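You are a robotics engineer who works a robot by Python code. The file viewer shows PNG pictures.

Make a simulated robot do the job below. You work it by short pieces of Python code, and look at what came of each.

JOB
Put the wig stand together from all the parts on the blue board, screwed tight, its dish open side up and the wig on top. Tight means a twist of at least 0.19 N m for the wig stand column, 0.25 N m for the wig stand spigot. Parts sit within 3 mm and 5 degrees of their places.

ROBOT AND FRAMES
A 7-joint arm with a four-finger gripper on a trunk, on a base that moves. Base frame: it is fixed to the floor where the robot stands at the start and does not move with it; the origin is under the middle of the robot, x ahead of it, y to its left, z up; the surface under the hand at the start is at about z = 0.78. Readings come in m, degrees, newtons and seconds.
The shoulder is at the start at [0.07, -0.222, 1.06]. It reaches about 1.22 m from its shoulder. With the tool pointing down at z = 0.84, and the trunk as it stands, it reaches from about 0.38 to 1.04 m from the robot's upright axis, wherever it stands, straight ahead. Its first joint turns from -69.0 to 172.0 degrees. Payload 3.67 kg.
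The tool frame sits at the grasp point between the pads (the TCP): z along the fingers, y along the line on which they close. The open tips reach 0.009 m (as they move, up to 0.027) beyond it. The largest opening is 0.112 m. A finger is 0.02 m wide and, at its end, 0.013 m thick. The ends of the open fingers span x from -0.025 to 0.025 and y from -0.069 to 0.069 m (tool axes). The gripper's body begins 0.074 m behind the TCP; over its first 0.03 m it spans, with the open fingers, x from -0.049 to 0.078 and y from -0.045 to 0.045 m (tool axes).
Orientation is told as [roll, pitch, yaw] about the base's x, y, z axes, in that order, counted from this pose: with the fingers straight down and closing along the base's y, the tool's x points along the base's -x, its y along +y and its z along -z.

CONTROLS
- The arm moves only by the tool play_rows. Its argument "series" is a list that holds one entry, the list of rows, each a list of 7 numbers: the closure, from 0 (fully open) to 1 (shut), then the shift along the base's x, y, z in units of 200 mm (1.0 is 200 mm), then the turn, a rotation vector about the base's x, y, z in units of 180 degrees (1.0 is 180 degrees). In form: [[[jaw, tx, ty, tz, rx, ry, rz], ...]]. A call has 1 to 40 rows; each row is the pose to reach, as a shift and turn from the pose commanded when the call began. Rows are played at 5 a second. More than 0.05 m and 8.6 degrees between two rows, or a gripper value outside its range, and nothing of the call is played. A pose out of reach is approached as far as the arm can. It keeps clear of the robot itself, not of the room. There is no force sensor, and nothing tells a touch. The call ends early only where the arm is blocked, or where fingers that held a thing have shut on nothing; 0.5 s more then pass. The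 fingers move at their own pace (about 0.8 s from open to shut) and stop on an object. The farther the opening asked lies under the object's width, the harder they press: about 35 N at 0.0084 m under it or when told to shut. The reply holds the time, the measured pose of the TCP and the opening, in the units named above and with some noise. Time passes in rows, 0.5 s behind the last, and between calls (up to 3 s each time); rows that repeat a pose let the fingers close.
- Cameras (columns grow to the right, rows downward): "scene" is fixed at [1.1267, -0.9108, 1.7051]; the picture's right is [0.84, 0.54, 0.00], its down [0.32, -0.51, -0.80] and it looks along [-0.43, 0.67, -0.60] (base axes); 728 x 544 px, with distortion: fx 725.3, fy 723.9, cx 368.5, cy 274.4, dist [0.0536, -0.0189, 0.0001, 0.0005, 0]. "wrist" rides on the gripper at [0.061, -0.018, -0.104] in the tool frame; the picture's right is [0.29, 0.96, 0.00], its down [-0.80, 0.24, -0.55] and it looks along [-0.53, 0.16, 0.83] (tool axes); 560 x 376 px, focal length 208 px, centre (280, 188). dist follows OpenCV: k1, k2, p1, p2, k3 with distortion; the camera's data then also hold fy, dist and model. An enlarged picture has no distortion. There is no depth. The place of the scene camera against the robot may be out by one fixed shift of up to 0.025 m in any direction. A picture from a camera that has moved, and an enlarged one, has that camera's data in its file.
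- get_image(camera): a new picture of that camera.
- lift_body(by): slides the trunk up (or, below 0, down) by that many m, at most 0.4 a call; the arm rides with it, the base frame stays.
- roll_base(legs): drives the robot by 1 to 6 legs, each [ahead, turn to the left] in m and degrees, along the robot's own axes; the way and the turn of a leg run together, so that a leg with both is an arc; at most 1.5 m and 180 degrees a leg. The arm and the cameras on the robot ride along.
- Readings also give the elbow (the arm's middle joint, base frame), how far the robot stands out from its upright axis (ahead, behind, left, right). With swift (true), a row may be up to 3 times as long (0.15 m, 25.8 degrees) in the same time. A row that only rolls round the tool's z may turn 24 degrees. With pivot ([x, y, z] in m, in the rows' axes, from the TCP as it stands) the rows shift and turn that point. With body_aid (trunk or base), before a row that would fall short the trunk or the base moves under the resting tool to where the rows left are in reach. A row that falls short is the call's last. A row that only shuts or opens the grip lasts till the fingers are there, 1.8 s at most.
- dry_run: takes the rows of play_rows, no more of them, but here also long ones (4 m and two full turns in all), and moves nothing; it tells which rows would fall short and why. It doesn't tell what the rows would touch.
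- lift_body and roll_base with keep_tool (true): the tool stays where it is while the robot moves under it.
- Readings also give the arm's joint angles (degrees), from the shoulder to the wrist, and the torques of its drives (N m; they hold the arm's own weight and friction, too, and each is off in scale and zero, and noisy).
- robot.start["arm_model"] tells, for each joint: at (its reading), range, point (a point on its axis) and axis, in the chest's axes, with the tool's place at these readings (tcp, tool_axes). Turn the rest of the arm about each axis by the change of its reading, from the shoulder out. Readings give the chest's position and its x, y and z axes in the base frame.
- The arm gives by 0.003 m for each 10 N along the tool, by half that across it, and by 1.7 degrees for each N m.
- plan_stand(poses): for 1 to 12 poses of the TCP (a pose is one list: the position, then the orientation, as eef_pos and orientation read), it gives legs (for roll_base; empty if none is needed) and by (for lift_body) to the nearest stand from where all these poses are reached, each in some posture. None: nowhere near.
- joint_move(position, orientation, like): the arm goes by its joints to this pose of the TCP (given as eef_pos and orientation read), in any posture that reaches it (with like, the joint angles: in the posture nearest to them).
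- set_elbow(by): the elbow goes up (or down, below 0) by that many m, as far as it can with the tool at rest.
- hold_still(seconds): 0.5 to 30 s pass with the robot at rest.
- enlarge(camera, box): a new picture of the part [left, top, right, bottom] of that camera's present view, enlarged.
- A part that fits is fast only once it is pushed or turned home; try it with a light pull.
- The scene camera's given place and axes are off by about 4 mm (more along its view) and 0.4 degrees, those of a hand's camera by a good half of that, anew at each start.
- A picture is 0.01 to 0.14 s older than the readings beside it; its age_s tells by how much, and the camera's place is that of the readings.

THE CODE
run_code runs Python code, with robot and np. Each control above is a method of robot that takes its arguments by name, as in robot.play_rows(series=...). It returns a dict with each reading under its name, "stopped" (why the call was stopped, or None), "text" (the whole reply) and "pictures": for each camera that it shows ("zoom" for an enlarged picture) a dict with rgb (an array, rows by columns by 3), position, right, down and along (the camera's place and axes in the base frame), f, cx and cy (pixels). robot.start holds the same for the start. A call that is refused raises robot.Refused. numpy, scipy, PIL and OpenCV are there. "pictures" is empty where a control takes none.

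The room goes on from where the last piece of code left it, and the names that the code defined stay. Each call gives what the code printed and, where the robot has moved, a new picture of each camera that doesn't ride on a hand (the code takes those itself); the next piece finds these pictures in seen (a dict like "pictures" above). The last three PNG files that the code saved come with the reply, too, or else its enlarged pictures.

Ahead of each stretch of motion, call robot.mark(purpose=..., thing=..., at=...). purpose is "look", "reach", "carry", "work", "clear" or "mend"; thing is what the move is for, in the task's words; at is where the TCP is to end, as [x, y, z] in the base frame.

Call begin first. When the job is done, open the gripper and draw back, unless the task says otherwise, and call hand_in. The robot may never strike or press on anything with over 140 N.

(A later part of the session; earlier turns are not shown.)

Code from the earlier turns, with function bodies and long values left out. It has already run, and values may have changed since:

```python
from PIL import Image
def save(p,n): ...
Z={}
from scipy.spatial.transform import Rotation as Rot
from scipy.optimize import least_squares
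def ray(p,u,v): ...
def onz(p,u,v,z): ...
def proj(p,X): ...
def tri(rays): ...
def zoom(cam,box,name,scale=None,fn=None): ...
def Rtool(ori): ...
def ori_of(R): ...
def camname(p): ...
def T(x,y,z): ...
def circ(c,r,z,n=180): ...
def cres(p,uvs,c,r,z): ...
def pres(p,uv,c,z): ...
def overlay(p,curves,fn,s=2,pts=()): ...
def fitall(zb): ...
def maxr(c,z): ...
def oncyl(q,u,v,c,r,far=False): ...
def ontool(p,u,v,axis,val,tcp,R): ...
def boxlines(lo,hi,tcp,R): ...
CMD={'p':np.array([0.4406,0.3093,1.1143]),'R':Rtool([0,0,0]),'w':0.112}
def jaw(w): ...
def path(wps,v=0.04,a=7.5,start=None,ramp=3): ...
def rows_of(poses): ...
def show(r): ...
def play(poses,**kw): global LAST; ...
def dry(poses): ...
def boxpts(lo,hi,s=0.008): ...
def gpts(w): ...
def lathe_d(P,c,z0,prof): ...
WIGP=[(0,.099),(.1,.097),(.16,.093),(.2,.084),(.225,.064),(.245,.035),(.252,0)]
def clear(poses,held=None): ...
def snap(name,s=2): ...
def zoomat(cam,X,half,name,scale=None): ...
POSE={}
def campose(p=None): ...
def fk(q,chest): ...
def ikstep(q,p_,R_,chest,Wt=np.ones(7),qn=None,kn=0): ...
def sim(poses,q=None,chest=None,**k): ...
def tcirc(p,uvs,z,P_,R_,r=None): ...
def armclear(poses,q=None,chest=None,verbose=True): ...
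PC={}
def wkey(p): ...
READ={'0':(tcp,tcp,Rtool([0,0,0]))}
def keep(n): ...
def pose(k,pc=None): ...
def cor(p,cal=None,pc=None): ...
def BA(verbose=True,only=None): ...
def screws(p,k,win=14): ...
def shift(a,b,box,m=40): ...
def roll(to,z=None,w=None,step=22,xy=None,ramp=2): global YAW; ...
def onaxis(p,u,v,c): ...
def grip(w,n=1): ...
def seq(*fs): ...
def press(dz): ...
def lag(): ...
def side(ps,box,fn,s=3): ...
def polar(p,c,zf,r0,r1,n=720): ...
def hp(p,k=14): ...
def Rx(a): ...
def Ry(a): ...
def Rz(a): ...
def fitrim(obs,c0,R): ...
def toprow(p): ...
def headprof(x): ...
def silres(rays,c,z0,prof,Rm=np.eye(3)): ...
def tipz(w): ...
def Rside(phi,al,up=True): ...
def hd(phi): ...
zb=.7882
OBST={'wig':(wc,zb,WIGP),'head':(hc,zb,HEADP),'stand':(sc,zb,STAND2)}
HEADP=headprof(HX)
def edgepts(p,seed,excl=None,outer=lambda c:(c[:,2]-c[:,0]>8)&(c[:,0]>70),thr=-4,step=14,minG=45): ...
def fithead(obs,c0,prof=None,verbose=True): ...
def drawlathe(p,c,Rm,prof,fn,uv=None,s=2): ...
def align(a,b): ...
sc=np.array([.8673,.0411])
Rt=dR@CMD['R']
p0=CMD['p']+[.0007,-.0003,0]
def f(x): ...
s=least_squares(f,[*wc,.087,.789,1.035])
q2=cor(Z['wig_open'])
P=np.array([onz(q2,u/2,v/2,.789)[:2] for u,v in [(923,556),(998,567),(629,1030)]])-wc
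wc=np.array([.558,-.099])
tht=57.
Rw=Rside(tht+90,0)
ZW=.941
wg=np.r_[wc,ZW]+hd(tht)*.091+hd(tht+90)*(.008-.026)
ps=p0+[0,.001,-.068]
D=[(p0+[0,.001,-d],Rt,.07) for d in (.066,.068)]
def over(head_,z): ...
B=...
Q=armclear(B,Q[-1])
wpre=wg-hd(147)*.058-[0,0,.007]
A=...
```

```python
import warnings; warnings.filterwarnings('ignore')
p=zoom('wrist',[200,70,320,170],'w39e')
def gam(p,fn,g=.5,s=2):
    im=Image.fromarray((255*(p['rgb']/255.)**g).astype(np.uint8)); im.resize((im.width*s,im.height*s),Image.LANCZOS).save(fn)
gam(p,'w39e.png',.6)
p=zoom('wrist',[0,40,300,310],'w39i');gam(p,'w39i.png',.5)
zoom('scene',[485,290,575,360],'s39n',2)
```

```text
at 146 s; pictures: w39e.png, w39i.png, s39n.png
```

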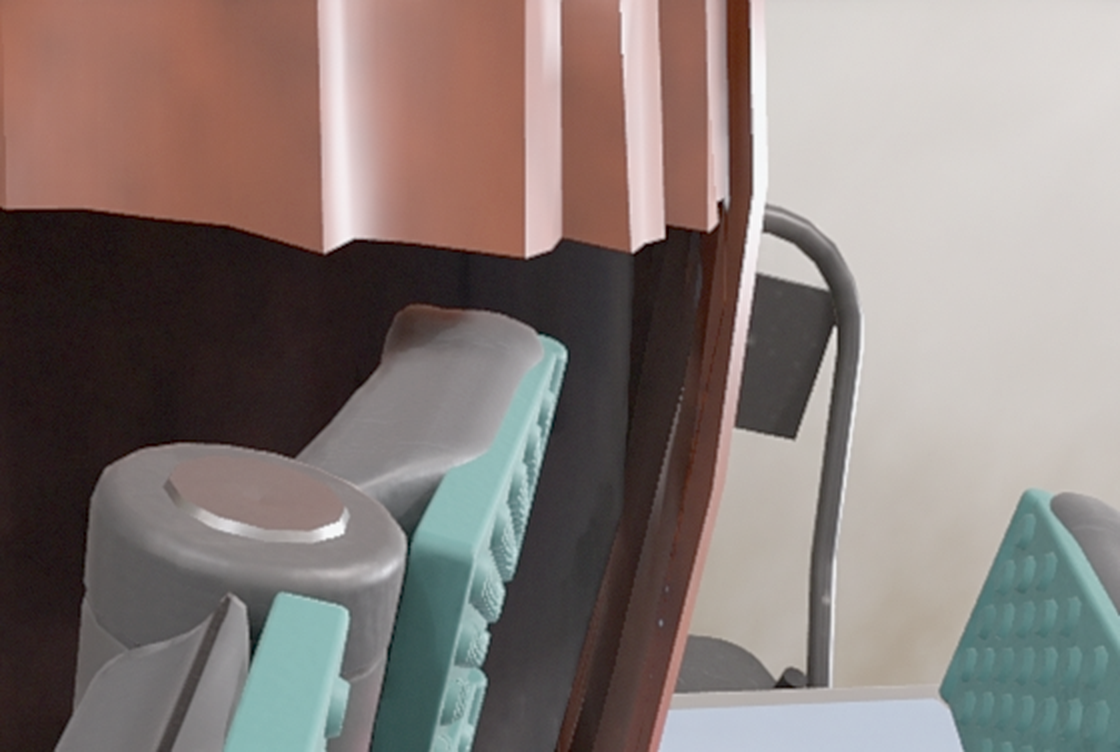

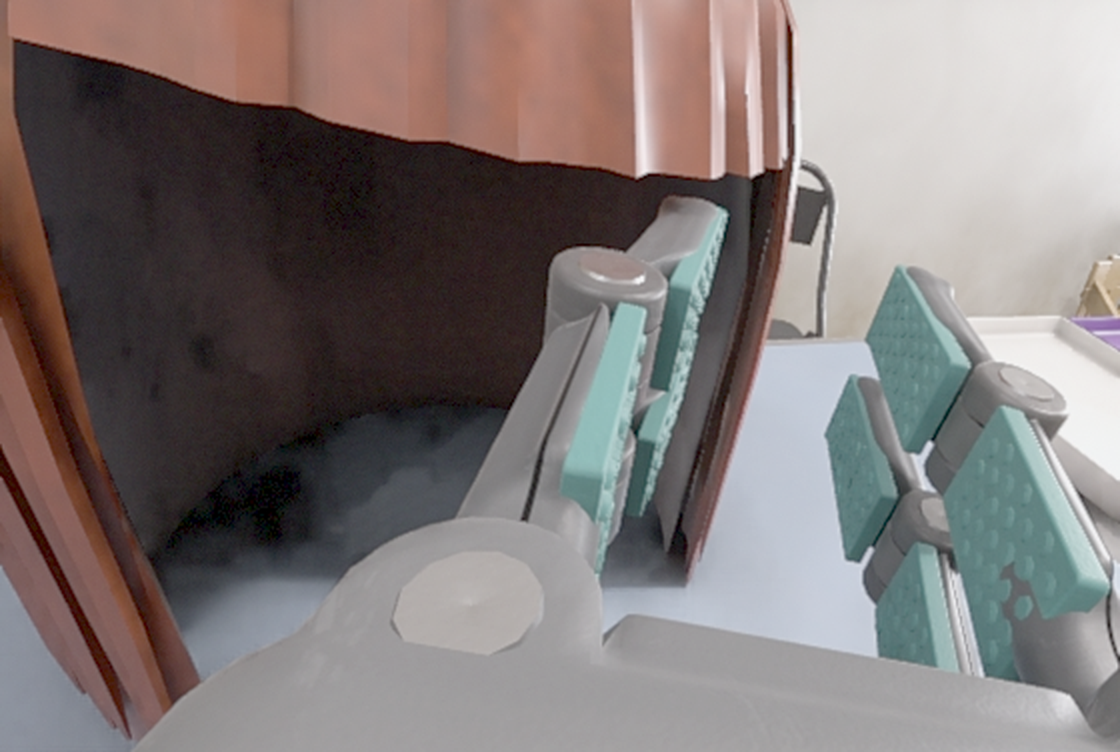

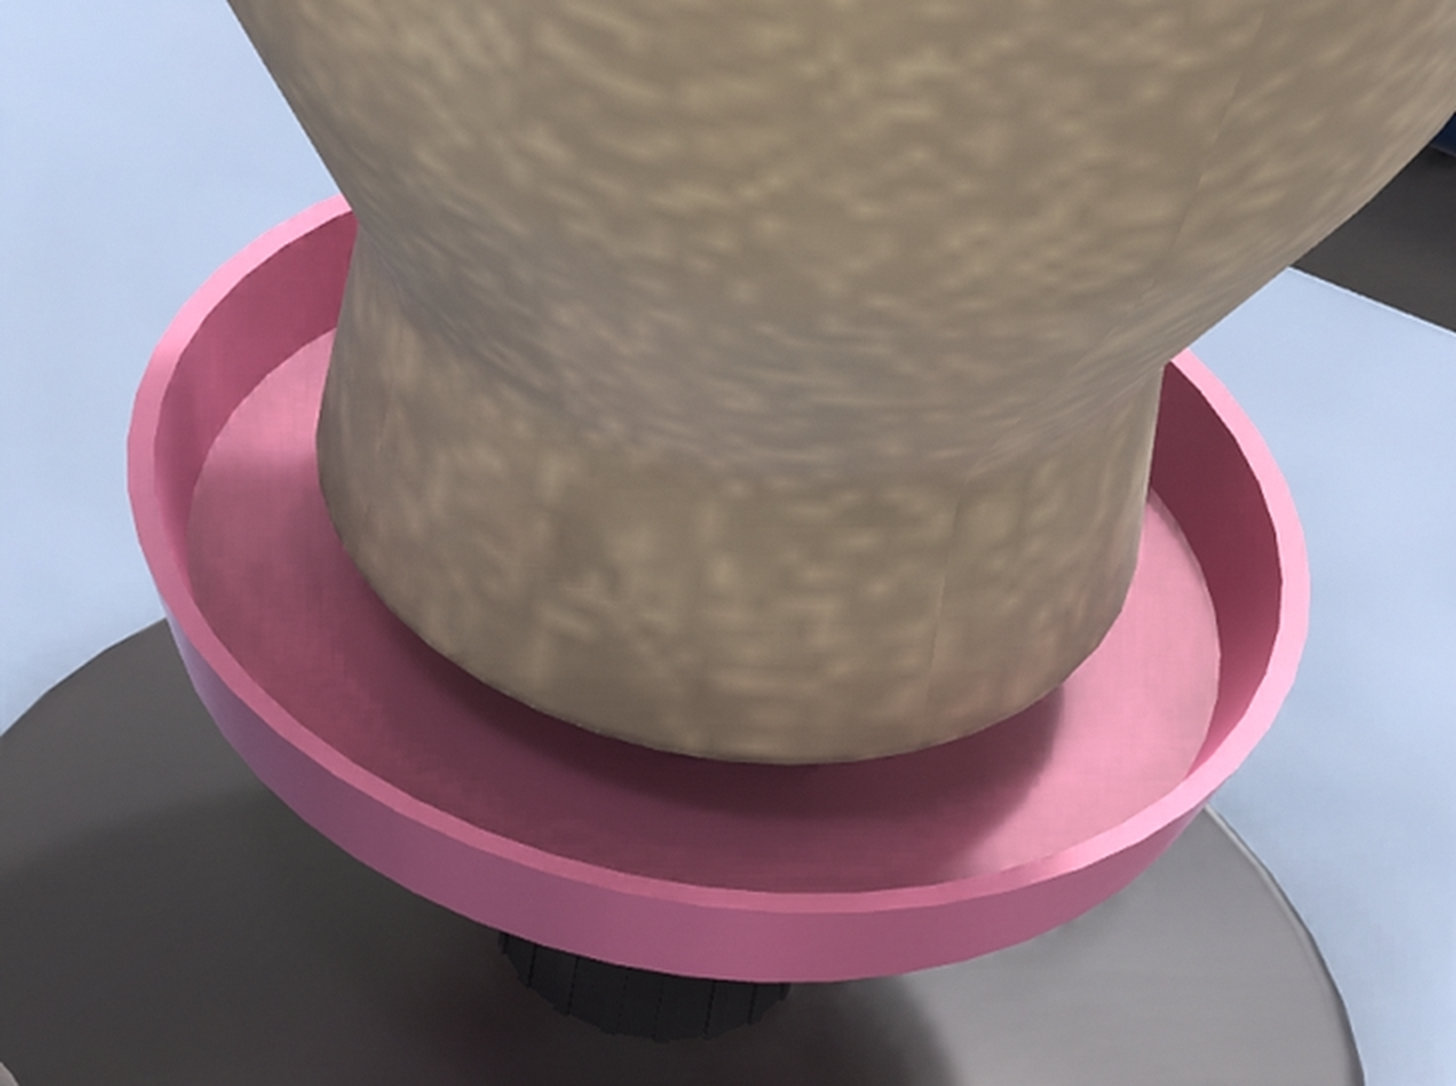

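```python
PC['39']=np.r_[(READ['39'][0]-POSE['39'][0])*.6,0,0,0]
P_,R_=pose('39')
for (u,v),x in zip([(1001,177),(999,290),(997,343),(994,452)],[.025,.005,-.005,-.025]): print(ontool(Z['s39'],u/2,v/2,0,x,P_,R_))
nk=np.array([(317,450),(340,540),(420,640),(550,715),(700,757),(800,764),(930,748),(1050,692),(1120,612)])/2
s=least_squares(lambda x:cres(Z['s39n'],nk,sc+[x[2],0],x[0],x[1]),[.045,.88,0]);print('neck',s.x,np.abs(s.fun).max())
s=least_squares(lambda x:cres(Z['s28st'],np.array([(535,555),(565,622),(650,679),(735,696),(830,689),(895,645),(913,585),(880,522),(580,478)])/2,sc+[x[2],0],x[0],x[1]),[.024,.88,0]);print('collar',s.x,np.abs(s.fun).max())
Lb,e=tri([ray(cor(Z['w39i']),670/2,550/2),ray(cor(Z['s39']),677/2,893/2)]);print('liner bottom',Lb,e)
Eb,e=tri([ray(cor(Z['w39i']),688/2,586/2),ray(cor(Z['s39']),770/2,905/2)]);print('edge bottom',Eb,e)
for a,b in [((325,253),(708,320)),((526,258),(746,240)),((632,252),(760,186))]: print('fringe',tri([ray(cor(Z['w39e']),a[0]/2,a[1]/2),ray(cor(Z['s39']),b[0]/2,b[1]/2)]))
def onmer(p,u,v,th):
    o,d=ray(cor(p),u/2,v/2);n=hd(th+90);X=o+d*((np.r_[wc,0]-o)@n)/(d@n);return np.round([(X-np.r_[wc,0])@hd(th),X[2]],4)
thL=np.degrees(np.arctan2(*(Lb[:2]-wc)[::-1]));thE=np.degrees(np.arctan2(*(Eb[:2]-wc)[::-1]));print(thL,thE)
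print('liner',[onmer(Z['w39e'],*uv,thL) for uv in [(633,260),(630,400),(620,510),(590,630),(560,745)]],onmer(Z['w39i'],670,550,thL))
print('outer',[onmer(Z['w39e'],*uv,thE) for uv in [(722,210),(700,400),(680,530),(620,745)]])
print('strand',[onmer(Z['w39e'],*uv,thE+3) for uv in [(766,200),(722,490),(660,745)]])
s=least_squares(lambda x:cres(Z['w39i'],np.array([(670,550),(160,548),(205,497),(270,450),(350,417),(430,405),(500,409)])/2,x[:2],x[2],Lb[2])+cres(Z['s39'],np.array([(278,705),(400,728),(500,765),(600,820),(677,893)])/2,x[:2],x[2],Lb[2]),[*wc,.087]);print('liner circle',s.x,(s.fun*1e3).round(1))
```

```text
[0.025  0.0205 0.0265]
[0.005  0.0203 0.0257]
[-0.005   0.0203  0.0259]
[-0.025   0.0201  0.0254]
neck [ 0.0454  0.8812 -0.0003] 0.0001671179872918191
collar [ 0.0242  0.8801 -0.0001] 0.00031196206932195686
liner bottom [ 0.5982 -0.0188  0.7847] [np.float64(0.002348719387608215), np.float64(0.0023487193876083213)]
edge bottom [ 0.6208 -0.0244  0.7938] [np.float64(0.0007263742575533701), np.float64(0.0007263742575534027)]
fringe (array([ 0.6472, -0.0908,  0.9671]), [np.float64(0.0001130584679515877), np.float64(0.00011305846795176711)])
fringe (array([ 0.6423, -0.0728,  0.9672]), [np.float64(0.00022739505054488986), np.float64(0.00022739505054478198)])
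fringe (array([ 0.6374, -0.0604,  0.9671]), [np.float64(6.85585068969152e-05), np.float64(6.855850689682262e-05)])
63.39723358553689 49.88934827101244
liner [array([0.081 , 0.9546]), array([0.0849, 0.9393]), array([0.0874, 0.9259]), array([0.0879, 0.9094]), array([0.0884, 0.892 ])] [0.0889 0.7883]
outer [array([0.0866, 0.9658]), array([0.0899, 0.9476]), array([0.0919, 0.9335]), array([0.0927, 0.9059])]
strand [array([0.0906, 0.9672]), array([0.0953, 0.9375]), array([0.0977, 0.9047])]
liner circle [ 0.5548 -0.0984  0.0898] [ 0.7 -0.1 -1.  -0.1  1.4  0.8 -0.6 -0.7 -0.5 -0.6  0.3  0.5]
at 146 s; pictures: none, as the robot has not moved
```

```python
wc=np.array([.5575,-.099])
tht=57.; Rw=Rside(tht+90,0)@Rz(-9); print(Rw[:,0],hd(tht))
wg=np.r_[wc,.9355]+hd(tht)*.0885+hd(tht+90)*(.012-.026)
OFF=np.array([-.0015,.0004,.0004])
A=path([(wg-OFF-hd(147)*.03,Rw,.036),(wg-OFF,Rw,.034)],v=.016,a=5)
r=play(A); keep('40')
zoom('wrist',[170,40,390,220],'w40e');gam(Z['w40e'],'w40e.png',.6); zoom('scene',[325,255,445,345],'s40',2)
print(shift(Z['s39'],Z['s40'],(20,100,300,280),20))
```

```text
[-0.0852 -0.1312  0.9877] [0.5446 0.8387 0.    ]
stopped None | t 147.3 pos [0.6183, -0.032, 0.9358] ori [88.2, 80.9, 55.2] open 0.0361
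  q [54.8, 32.5, 108.2, 81.8, 150.0, 100.9, -105.5] tau [42.12, 3.05, 16.05, 12.92, 2.26, 0.51, 0.45] elbow [0.4492, -0.4715, 1.0074] chest [-0.0004, 0.0002, 1.2607]
  cmd [ 0.6189 -0.0328  0.9351] [90. 81. 57.] 0.034 err mm [-0.6  0.8  0.7]
campose [ 0.6184 -0.0331  0.9367] [87.94 80.97 54.92] minus cmd [-0.6 -0.3  1.6]
[0.0035 0.0007 0.9967]
at 147 s; pictures: scene, w40e.png, s40.png
```

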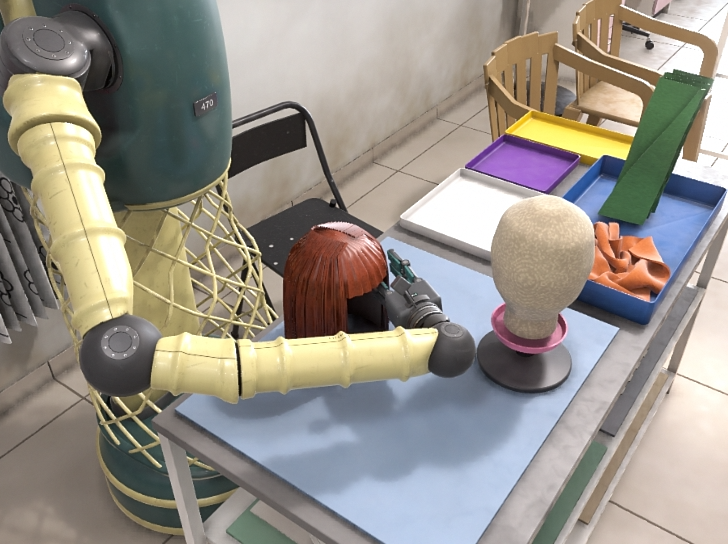

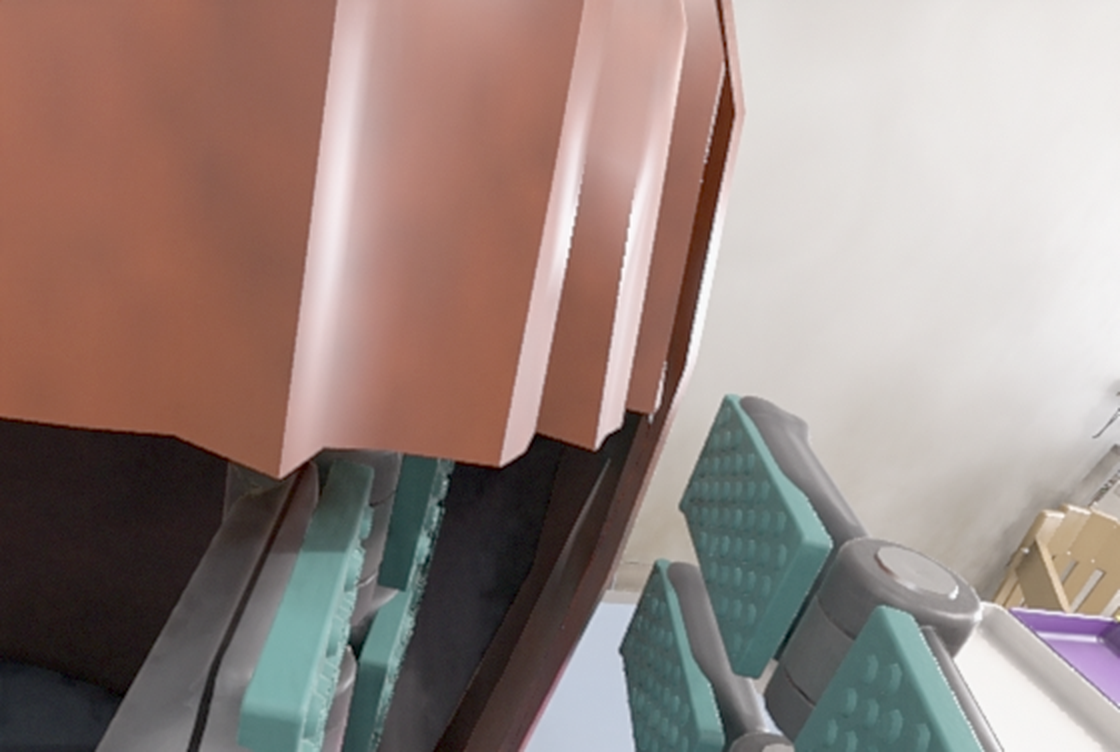

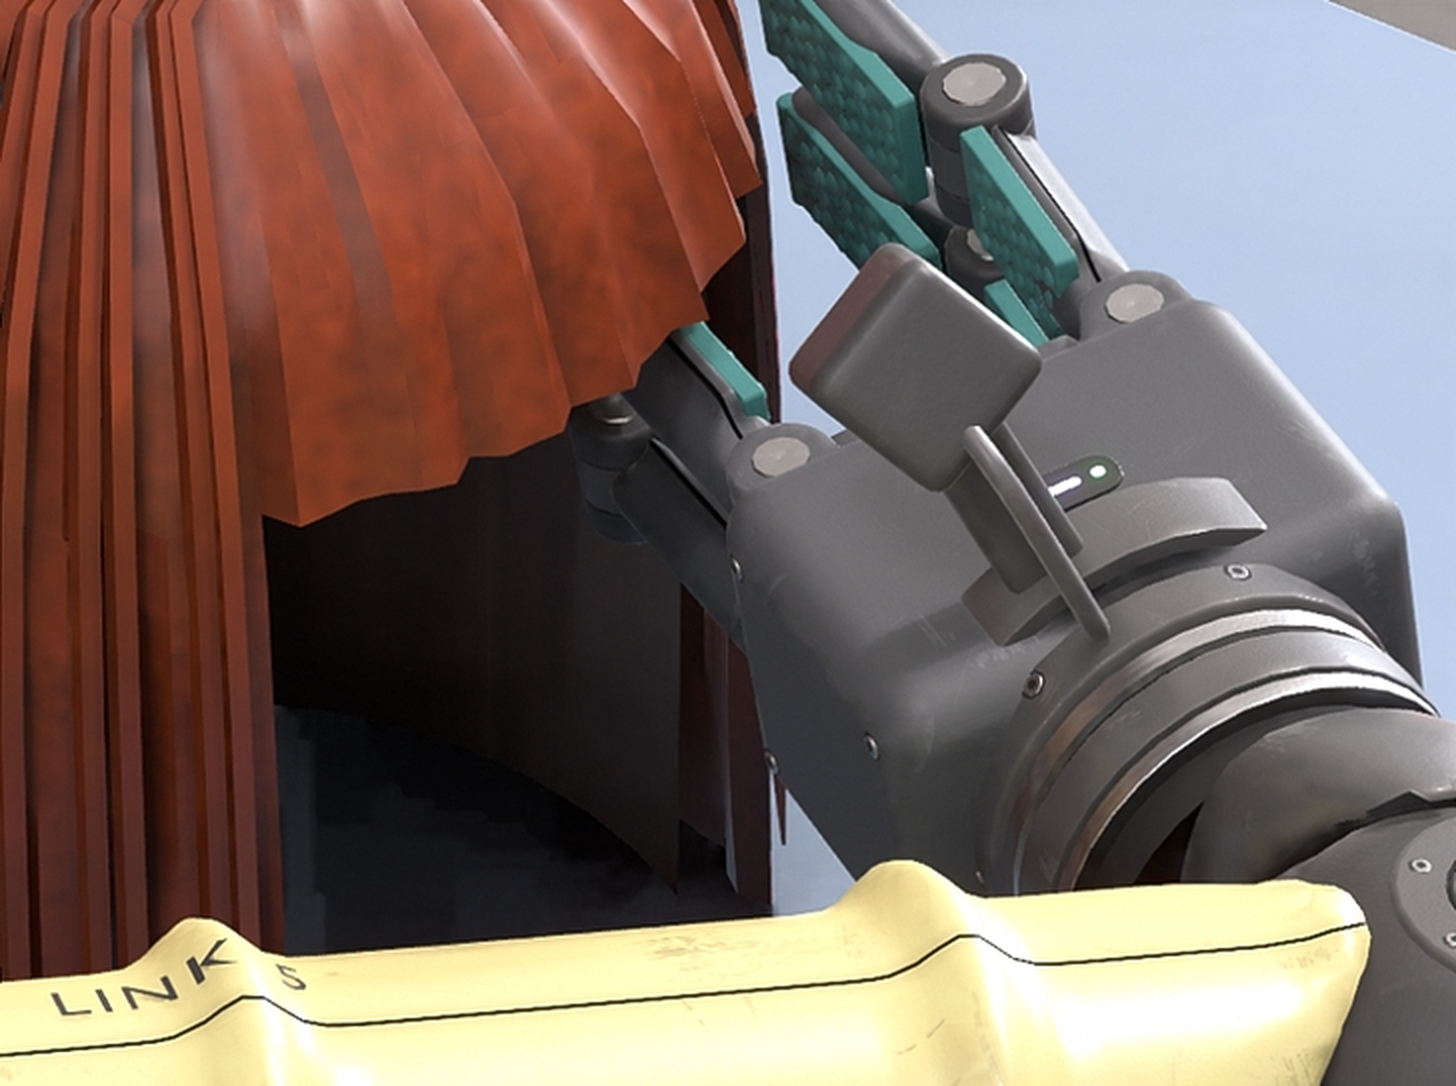

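```python
zoom('scene',[260,210,420,385],'s40w',2)
r=play([(CMD['p'].copy(),Rw,w) for w in (.024,0,0)]); keep('41')
zoom('wrist',[170,40,390,220],'w41e');gam(Z['w41e'],'w41e.png',.6); zoom('scene',[325,255,445,345],'s41',2);zoom('scene',[260,210,420,385],'s41w',2)
print(shift(Z['s40'],Z['s41'],(20,100,300,280),30),shift(Z['s40w'],Z['s41w'],(290,35,420,100),30),shift(Z['s40w'],Z['s41w'],(200,280,390,380),30))
```

```text
stopped None | t 148.4 pos [0.6172, -0.0321, 0.9361] ori [89.2, 81.7, 56.4] open 0.0094
  q [55.0, 32.5, 107.9, 81.7, 150.2, 101.0, -104.7] tau [39.56, 1.6, 15.1, 12.89, 1.47, 0.15, 0.01] elbow [0.4526, -0.4736, 1.0089] chest [-0.0005, 0.0001, 1.2607]
  cmd [ 0.6189 -0.0328  0.9351] [90. 81. 57.] 0 err mm [-1.7  0.7  1. ]
campose [ 0.6204 -0.0318  0.9377] [88.72 81.75 56.  ] minus cmd [1.5 1.  2.6]
[-30.    -30.      0.632] [-24.2805 -29.1061   0.4612] [3.6403 0.4231 0.2369]
at 148 s; pictures: scene, w41e.png, s41.png, s41w.png
```

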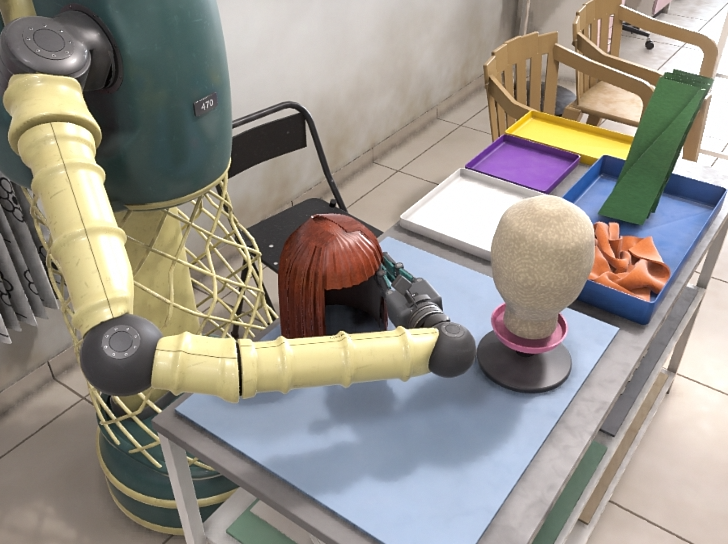

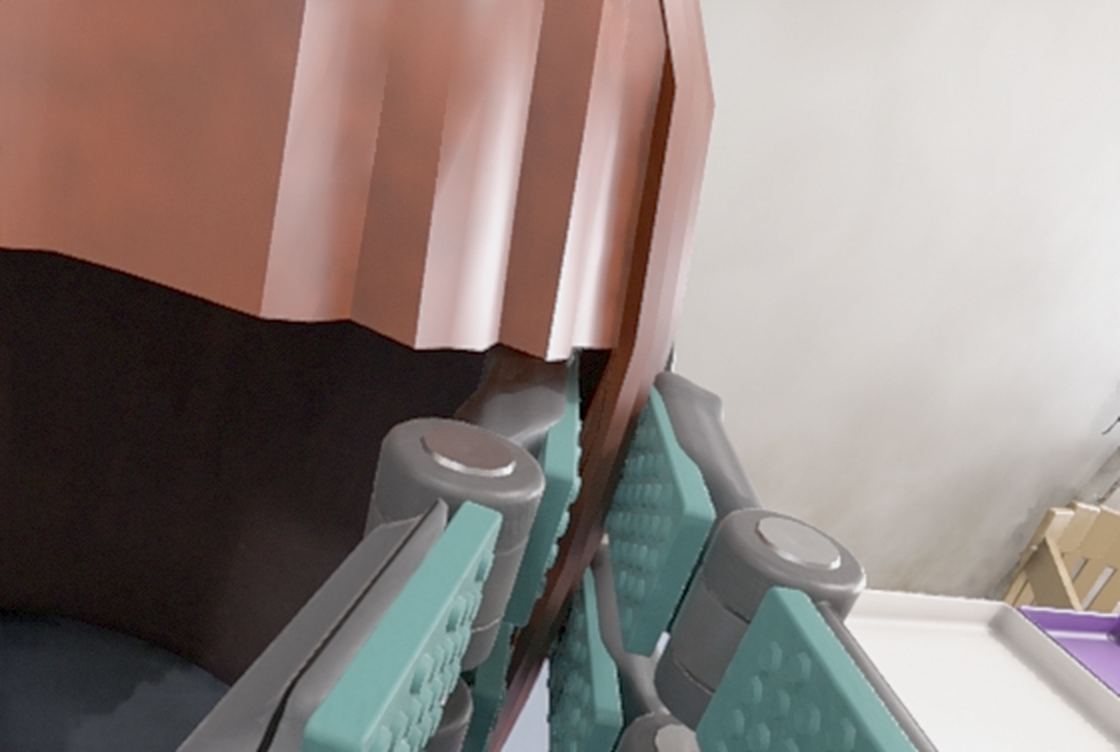

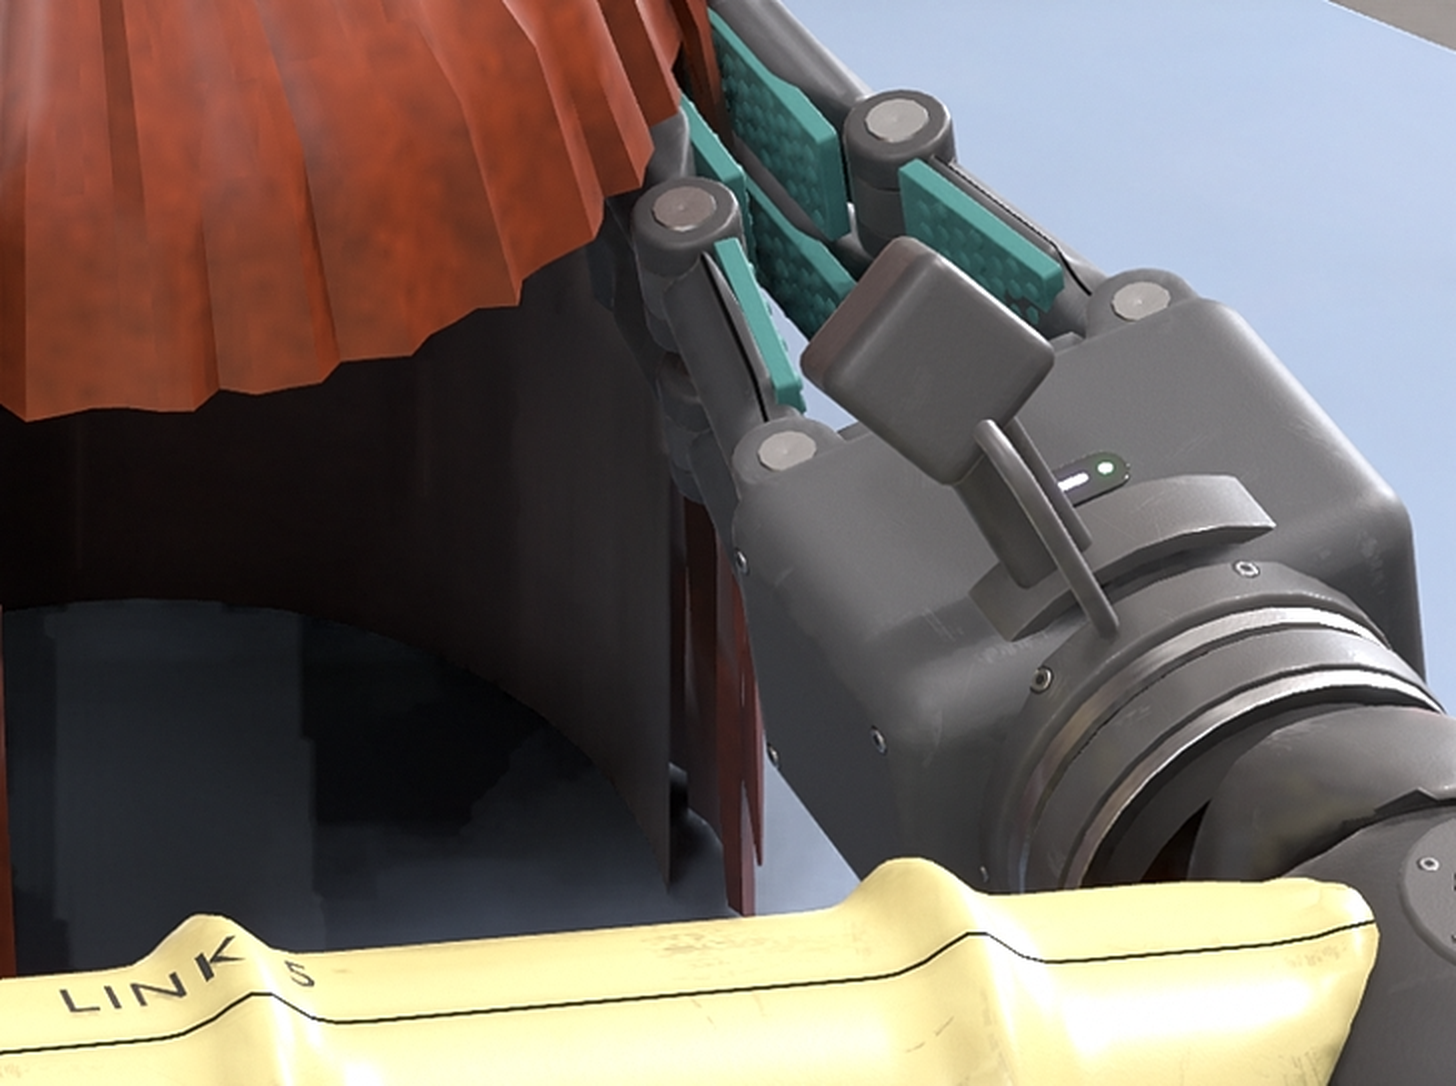

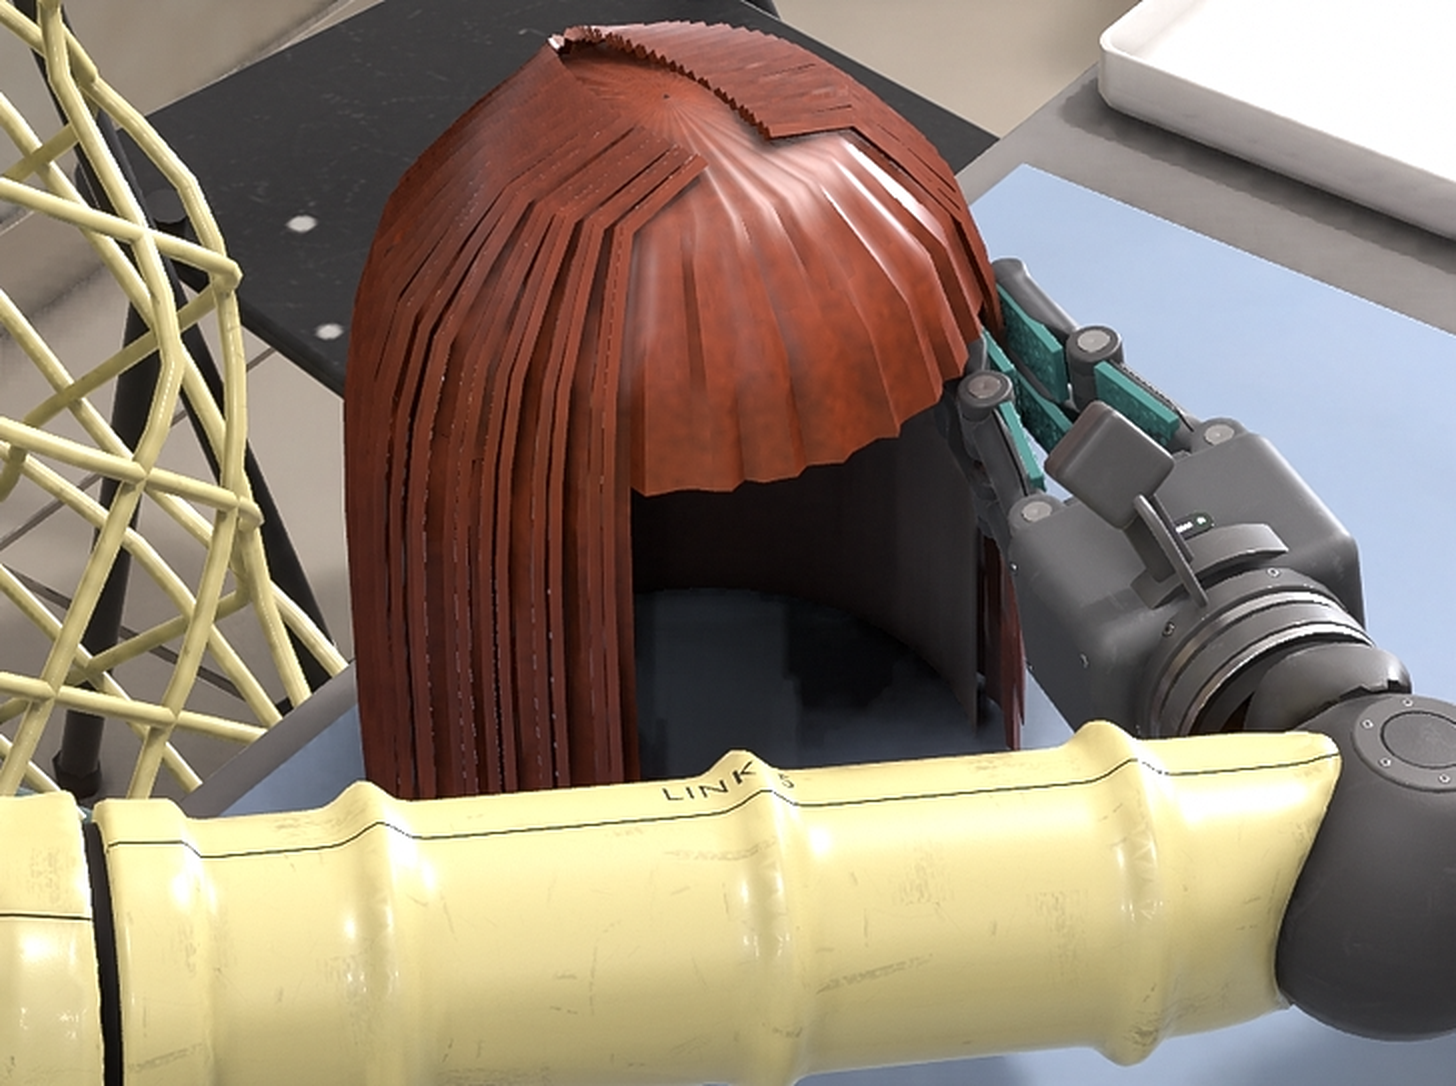

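```python
W0c=np.r_[wc,.789]; q=cor(Z['s39'])
WF={'top':onaxis(Z['wig_top'],735/2,245/2,wc),'F5':np.array([.6472,-.0908,.9671]),'F6':np.array([.6423,-.0728,.9672]),'F7':np.array([.6374,-.0604,.9671]),
'Rb':np.array([.6257,-.1677,.7895]),'Lb':onz(q,770/2,905/2,.7925),'Ln':onz(q,677/2,893/2,.7885)}
for n,uv in dict(F1=(300,527),F2=(458,484),F3=(564,431),F4=(634,388)).items(): WF[n]=onz(q,uv[0]/2,uv[1]/2,.9671)
PC['40']=np.r_[(READ['40'][0]-POSE['40'][0])*.6,0,0,0];PC['41']=np.r_[(READ['41'][0]-POSE['41'][0])*.6,0,0,0]
for n,uv in dict(F5=(280,478),F6=(502,467),F7=(596,449),F8=(655,414)).items(): print(n,onz(cor(Z['w40e']),uv[0]/2,uv[1]/2,.9671))
WF['F8']=onz(cor(Z['w39e']),710/2,232/2,.9671)
for n,X in WF.items(): d=X-W0c; print(n,X,np.hypot(*d[:2]).round(4),np.degrees(np.arctan2(d[1],d[0])).round(1),d[2].round(4))
WM={n:X-W0c for n,X in WF.items()}
def fitwig(obs,circs,c0,rv0,verbose=True):
    def f(x):
        Rm=Rot.from_rotvec(x[3:]).as_matrix();r=[]
        for p,D in obs:
            q=cor(p)
            for n,(u,v) in D.items():
                o,d=ray(q,u/2,v/2); r+=list(np.cross(Rm@WM[n]+x[:3]-o,d))
        for p,uvs in circs:
            q=cor(p)
            for u,v in uvs:
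                o,d=ray(q,u/2,v/2);n=Rm[:,2];X=o+d*((x[:3]-o)@n)/(d@n);r.append((np.linalg.norm(X-x[:3])-.0875)*.6)
        return np.array(r)
    s=least_squares(f,np.r_[c0,rv0]);Rm=Rot.from_rotvec(s.x[3:]).as_matrix()
    if verbose: print('wig bottom',s.x[:3],'axis',Rm[:,2],'tilt',np.degrees(np.arccos(Rm[2,2])).round(2),'yaw',np.degrees(np.arctan2(Rm[1,0],Rm[0,0])).round(1),'top',s.x[:3]+Rm[:,2]*.247,'max',(np.abs(s.fun).max()*1e3).round(1))
    return s.x[:3],Rm
cw,Rmw=fitwig([(Z['s41w'],dict(top=(666,97),F1=(645,496))),(Z['s41'],dict(F1=(27,421),F2=(194,411),F3=(324,383),F4=(412,355),F5=(519,304),F6=(597,235),F7=(642,187)))],[(Z['s41'],[(20,609),(150,598),(300,611),(430,651),(540,712),(620,795)])],W0c,[0,0,-.3])
for n in ('F5','F6','F7','F8'): print(n,proj(cor(Z['w41e']),Rmw@WM[n]+cw)*2)
```

```text
F5 [ 0.646  -0.0895  0.9671]
F6 [ 0.6412 -0.071   0.9671]
F7 [ 0.6359 -0.0577  0.9671]
F8 [ 0.6256 -0.042   0.9671]
top [ 0.5578 -0.0988  1.0361] 0.0004 35.4 0.2471
F5 [ 0.6472 -0.0908  0.9671] 0.0901 5.2 0.1781
F6 [ 0.6423 -0.0728  0.9672] 0.0888 17.2 0.1782
F7 [ 0.6374 -0.0604  0.9671] 0.0887 25.8 0.1781
Rb [ 0.6257 -0.1677  0.7895] 0.0968 -45.2 0.0005
Lb [ 0.6193 -0.0228  0.7925] 0.0981 51.0 0.0035
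Ln [ 0.603  -0.0243  0.7885] 0.0874 58.7 -0.0005
F1 [ 0.6239 -0.1595  0.9671] 0.0898 -42.3 0.1781
F2 [ 0.6372 -0.1403  0.9671] 0.0897 -27.4 0.1781
F3 [ 0.6433 -0.1228  0.9671] 0.089 -15.5 0.1781
F4 [ 0.6465 -0.1095  0.9671] 0.0896 -6.8 0.1781
F8 [ 0.6276 -0.0451  0.9671] 0.0884 37.6 0.1781
wig bottom [ 0.5379 -0.0853  0.7915] axis [-0.0048  0.0011  1.    ] tilt 0.28 yaw -18.1 top [ 0.5367 -0.0851  1.0385] max 0.4
F5 [[-104.2046  204.6929]]
F6 [[226.6508 287.7997]]
F7 [[388.7546 323.9432]]
F8 [[531.3751 340.8407]]
at 148 s; pictures: none, as the robot has not moved
```

```python
for n,X in dict(F6=(.6417,-.0719),F7=(.6366,-.059),F8=(.6262,-.043)).items(): WM[n]=np.r_[X,.9671]-W0c
WOB=dict(F6=(263,318),F7=(415,348),F8=(550,361))
cw,Rmw=fitwig([(Z['s41w'],dict(top=(666,97),F1=(645,496))),(Z['s41'],dict(F1=(27,421),F2=(194,411),F3=(324,383),F4=(412,355),F5=(519,304),F6=(597,235),F7=(642,187))),(Z['w41e'],WOB)],[(Z['s41'],[(20,609),(150,598),(300,611),(430,651),(540,712),(620,795)])],W0c,[0,0,-.3])
P_,R_=pose('41');WT=R_.T@(cw-P_);WR=R_.T@Rmw;print(WT,WR[:,2])
g=gpts(.0094);Gw=(g-WT)@WR
rr=np.hypot(Gw[:,0],Gw[:,1]);i=rr.argmin();print('closest gripper point to wig axis',rr[i],Gw[i],np.degrees(np.arctan2(Gw[i,1],Gw[i,0])))
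for h_ in (.125,.14,.16,.17): m=np.abs(Gw[:,2]-h_)<.004; print(h_,rr[m].min())
for up in (.06,.05,.04,.03,.02,.01,0):
    print(up,[round(lathe_d(Gw,-hd(62)[:2]*o,-.01-up,HEADP).min()*1e3,1) for o in (0,.002,.004)])
WHELD=(np.vstack([circ((0,0),r,h_,36) for h_,r in [(0,.099),(.05,.098),(.1,.097),(.15,.094),(.2,.084),(.25,.02)]]))@WR.T+WT
del OBST['wig']
dR=align(Rmw[:,2],np.array([0,0,1.]))
def wigpose(c,yaw):
    D_=Rz(yaw)@dR; return np.array(c)-D_@R_@WT+(CMD['p']-P_),D_@CMD['R'],None
YW=-52
A=path([wigpose(cw+[0,0,.07],0),wigpose(cw+[.03,.01,.25],-8),wigpose((.68,-.03,1.145),-24),wigpose((*sc,1.15),YW)],v=.033,a=6,ramp=6)
clear(A,WHELD);Q=armclear(A);print(Q[::3].round(0),A[-1][0])
B=path([wigpose((*sc,.89),YW)],start=A[-1]);Q=armclear(B,Q[-1]);r=dry(A+B)
```

```text
wig bottom [ 0.5362 -0.0828  0.789 ] axis [-0.0048  0.0016  1.    ] tilt 0.29 yaw -18.1 top [ 0.535  -0.0824  1.036 ] max 0.6
[-0.1335 -0.1075  0.0422] [0.9898 0.1423 0.0017]
closest gripper point to wig axis 0.0682623786923413 [0.0322 0.0602 0.1697] 61.86887819768124
0.125 0.07431161758324188
0.14 0.07258024825943483
0.16 0.06912465600652694
0.17 0.0682623786923413
0.06 [np.float64(0.3), np.float64(2.3), np.float64(4.3)]
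0.05 [np.float64(-1.5), np.float64(0.5), np.float64(2.4)]
0.04 [np.float64(-3.3), np.float64(-1.3), np.float64(0.6)]
0.03 [np.float64(-5.1), np.float64(-3.1), np.float64(-1.2)]
0.02 [np.float64(-6.9), np.float64(-5.0), np.float64(-3.0)]
0.01 [np.float64(-8.2), np.float64(-6.2), np.float64(-4.3)]
0 [np.float64(-9.7), np.float64(-7.8), np.float64(-5.8)]
24 rows; clearance {'stand': (np.float64(97.0), 0), 'head': (np.float64(37.5), 18), 'board': (np.float64(2.1), 0)}
 arm {'stand': (107, 0), 'head': (79, 4), 'table': (107, 0)} q [ 80.  25. 116.  58. 155.  67. -85.] margin [90. 48. 30. 53.  1. 14. 67.] elbow [ 0.55 -0.41  1.2 ]
[[  55.   33.  108.   82.  151.  101. -105.]
 [  57.   34.  109.   85.  153.  100. -102.]
 [  61.   36.  112.   90.  158.   95.  -95.]
 [  67.   37.  114.   90.  162.   92.  -89.]
 [  72.   36.  117.   86.  163.   87.  -85.]
 [  76.   32.  117.   76.  162.   83.  -83.]
 [  79.   29.  116.   67.  158.   73.  -84.]
 [  80.   26.  116.   60.  156.   68.  -84.]] [0.9587 0.006  1.2957]
 arm {'stand': (219, 8), 'head': (150, 8), 'table': (201, 8)} q [  66.   22.  115.   50.  154.   71. -102.] margin [90. 45. 31. 48.  9. 44. 70.] elbow [ 0.53 -0.38  1.07]
every row is in reach
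at 148 s; pictures: scene
```

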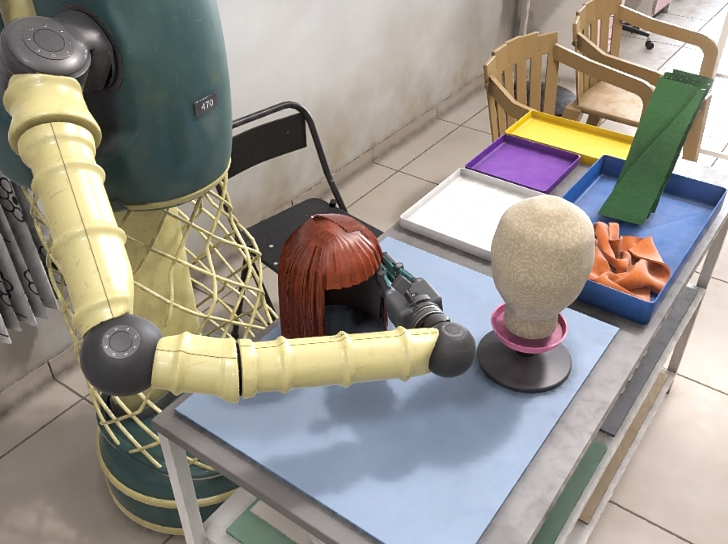

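```python
robot.mark(purpose='carry',thing='wig',at=B[-1][0].round(3).tolist())
A1=path([wigpose(cw+[0,0,.05],0)],v=.018,ramp=4)
tgs=[wigpose(cw+[.03,.01,.25],-8),wigpose((.68,-.03,1.145),-24),wigpose((*sc,1.15),YW)]
r=play(A1); keep('42')
zoom('wrist',[170,40,390,220],'w42e'); sh=shift(Z['w41e'],Z['w42e'],(20,80,290,200),30);print(sh)
if np.abs(sh[:2]).max()<6:
    r=play(path(tgs,v=.033,a=6,ramp=5)); keep('43')
    zoom('wrist',[170,40,390,220],'w43e'); print(shift(Z['w41e'],Z['w43e'],(20,80,290,200),30))
    snap('w43'); zoom('scene',[440,20,700,290],'s43',2)
```

```text
stopped None | t 150.1 pos [0.6181, -0.0314, 0.9844] ori [90.0, 80.8, 56.9] open 0.0094
  q [57.0, 33.7, 109.3, 85.1, 152.7, 99.7, -101.9] tau [41.05, 3.56, 16.59, 13.01, 2.53, 0.24, 0.75] elbow [0.456, -0.4854, 1.0248] chest [-0.0003, 0.0001, 1.2607]
  cmd [ 0.6196 -0.033   0.9848] [91.8 81.1 58.8] 0.0 err mm [-1.5  1.6 -0.4]
campose [ 0.6192 -0.0324  0.9864] [89.88 80.86 56.96] minus cmd [-0.4  0.6  1.6]
[-3.2192 -0.2552  0.991 ]
stopped None | t 154.7 pos [0.9569, 0.007, 1.2979] ori [89.1, 80.9, 4.0] open 0.0094
  q [78.2, 24.3, 121.0, 59.3, 149.6, 67.1, -81.6] tau [54.34, -2.59, 16.07, 11.74, 2.59, -0.63, 0.64] elbow [0.5503, -0.4091, 1.1799] chest [0.0007, -0.0012, 1.2604]
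  cmd [0.9587 0.006  1.2957] [91.8 81.1  6.8] 0.0 err mm [-1.8  1.   2.2]
campose [0.9573 0.0073 1.2974] [89.79 80.92  4.59] minus cmd [-1.4  1.3  1.6]
[-30.      -7.       0.7119]
at 155 s; pictures: scene, w43e.png, w43.png, s43.png
```

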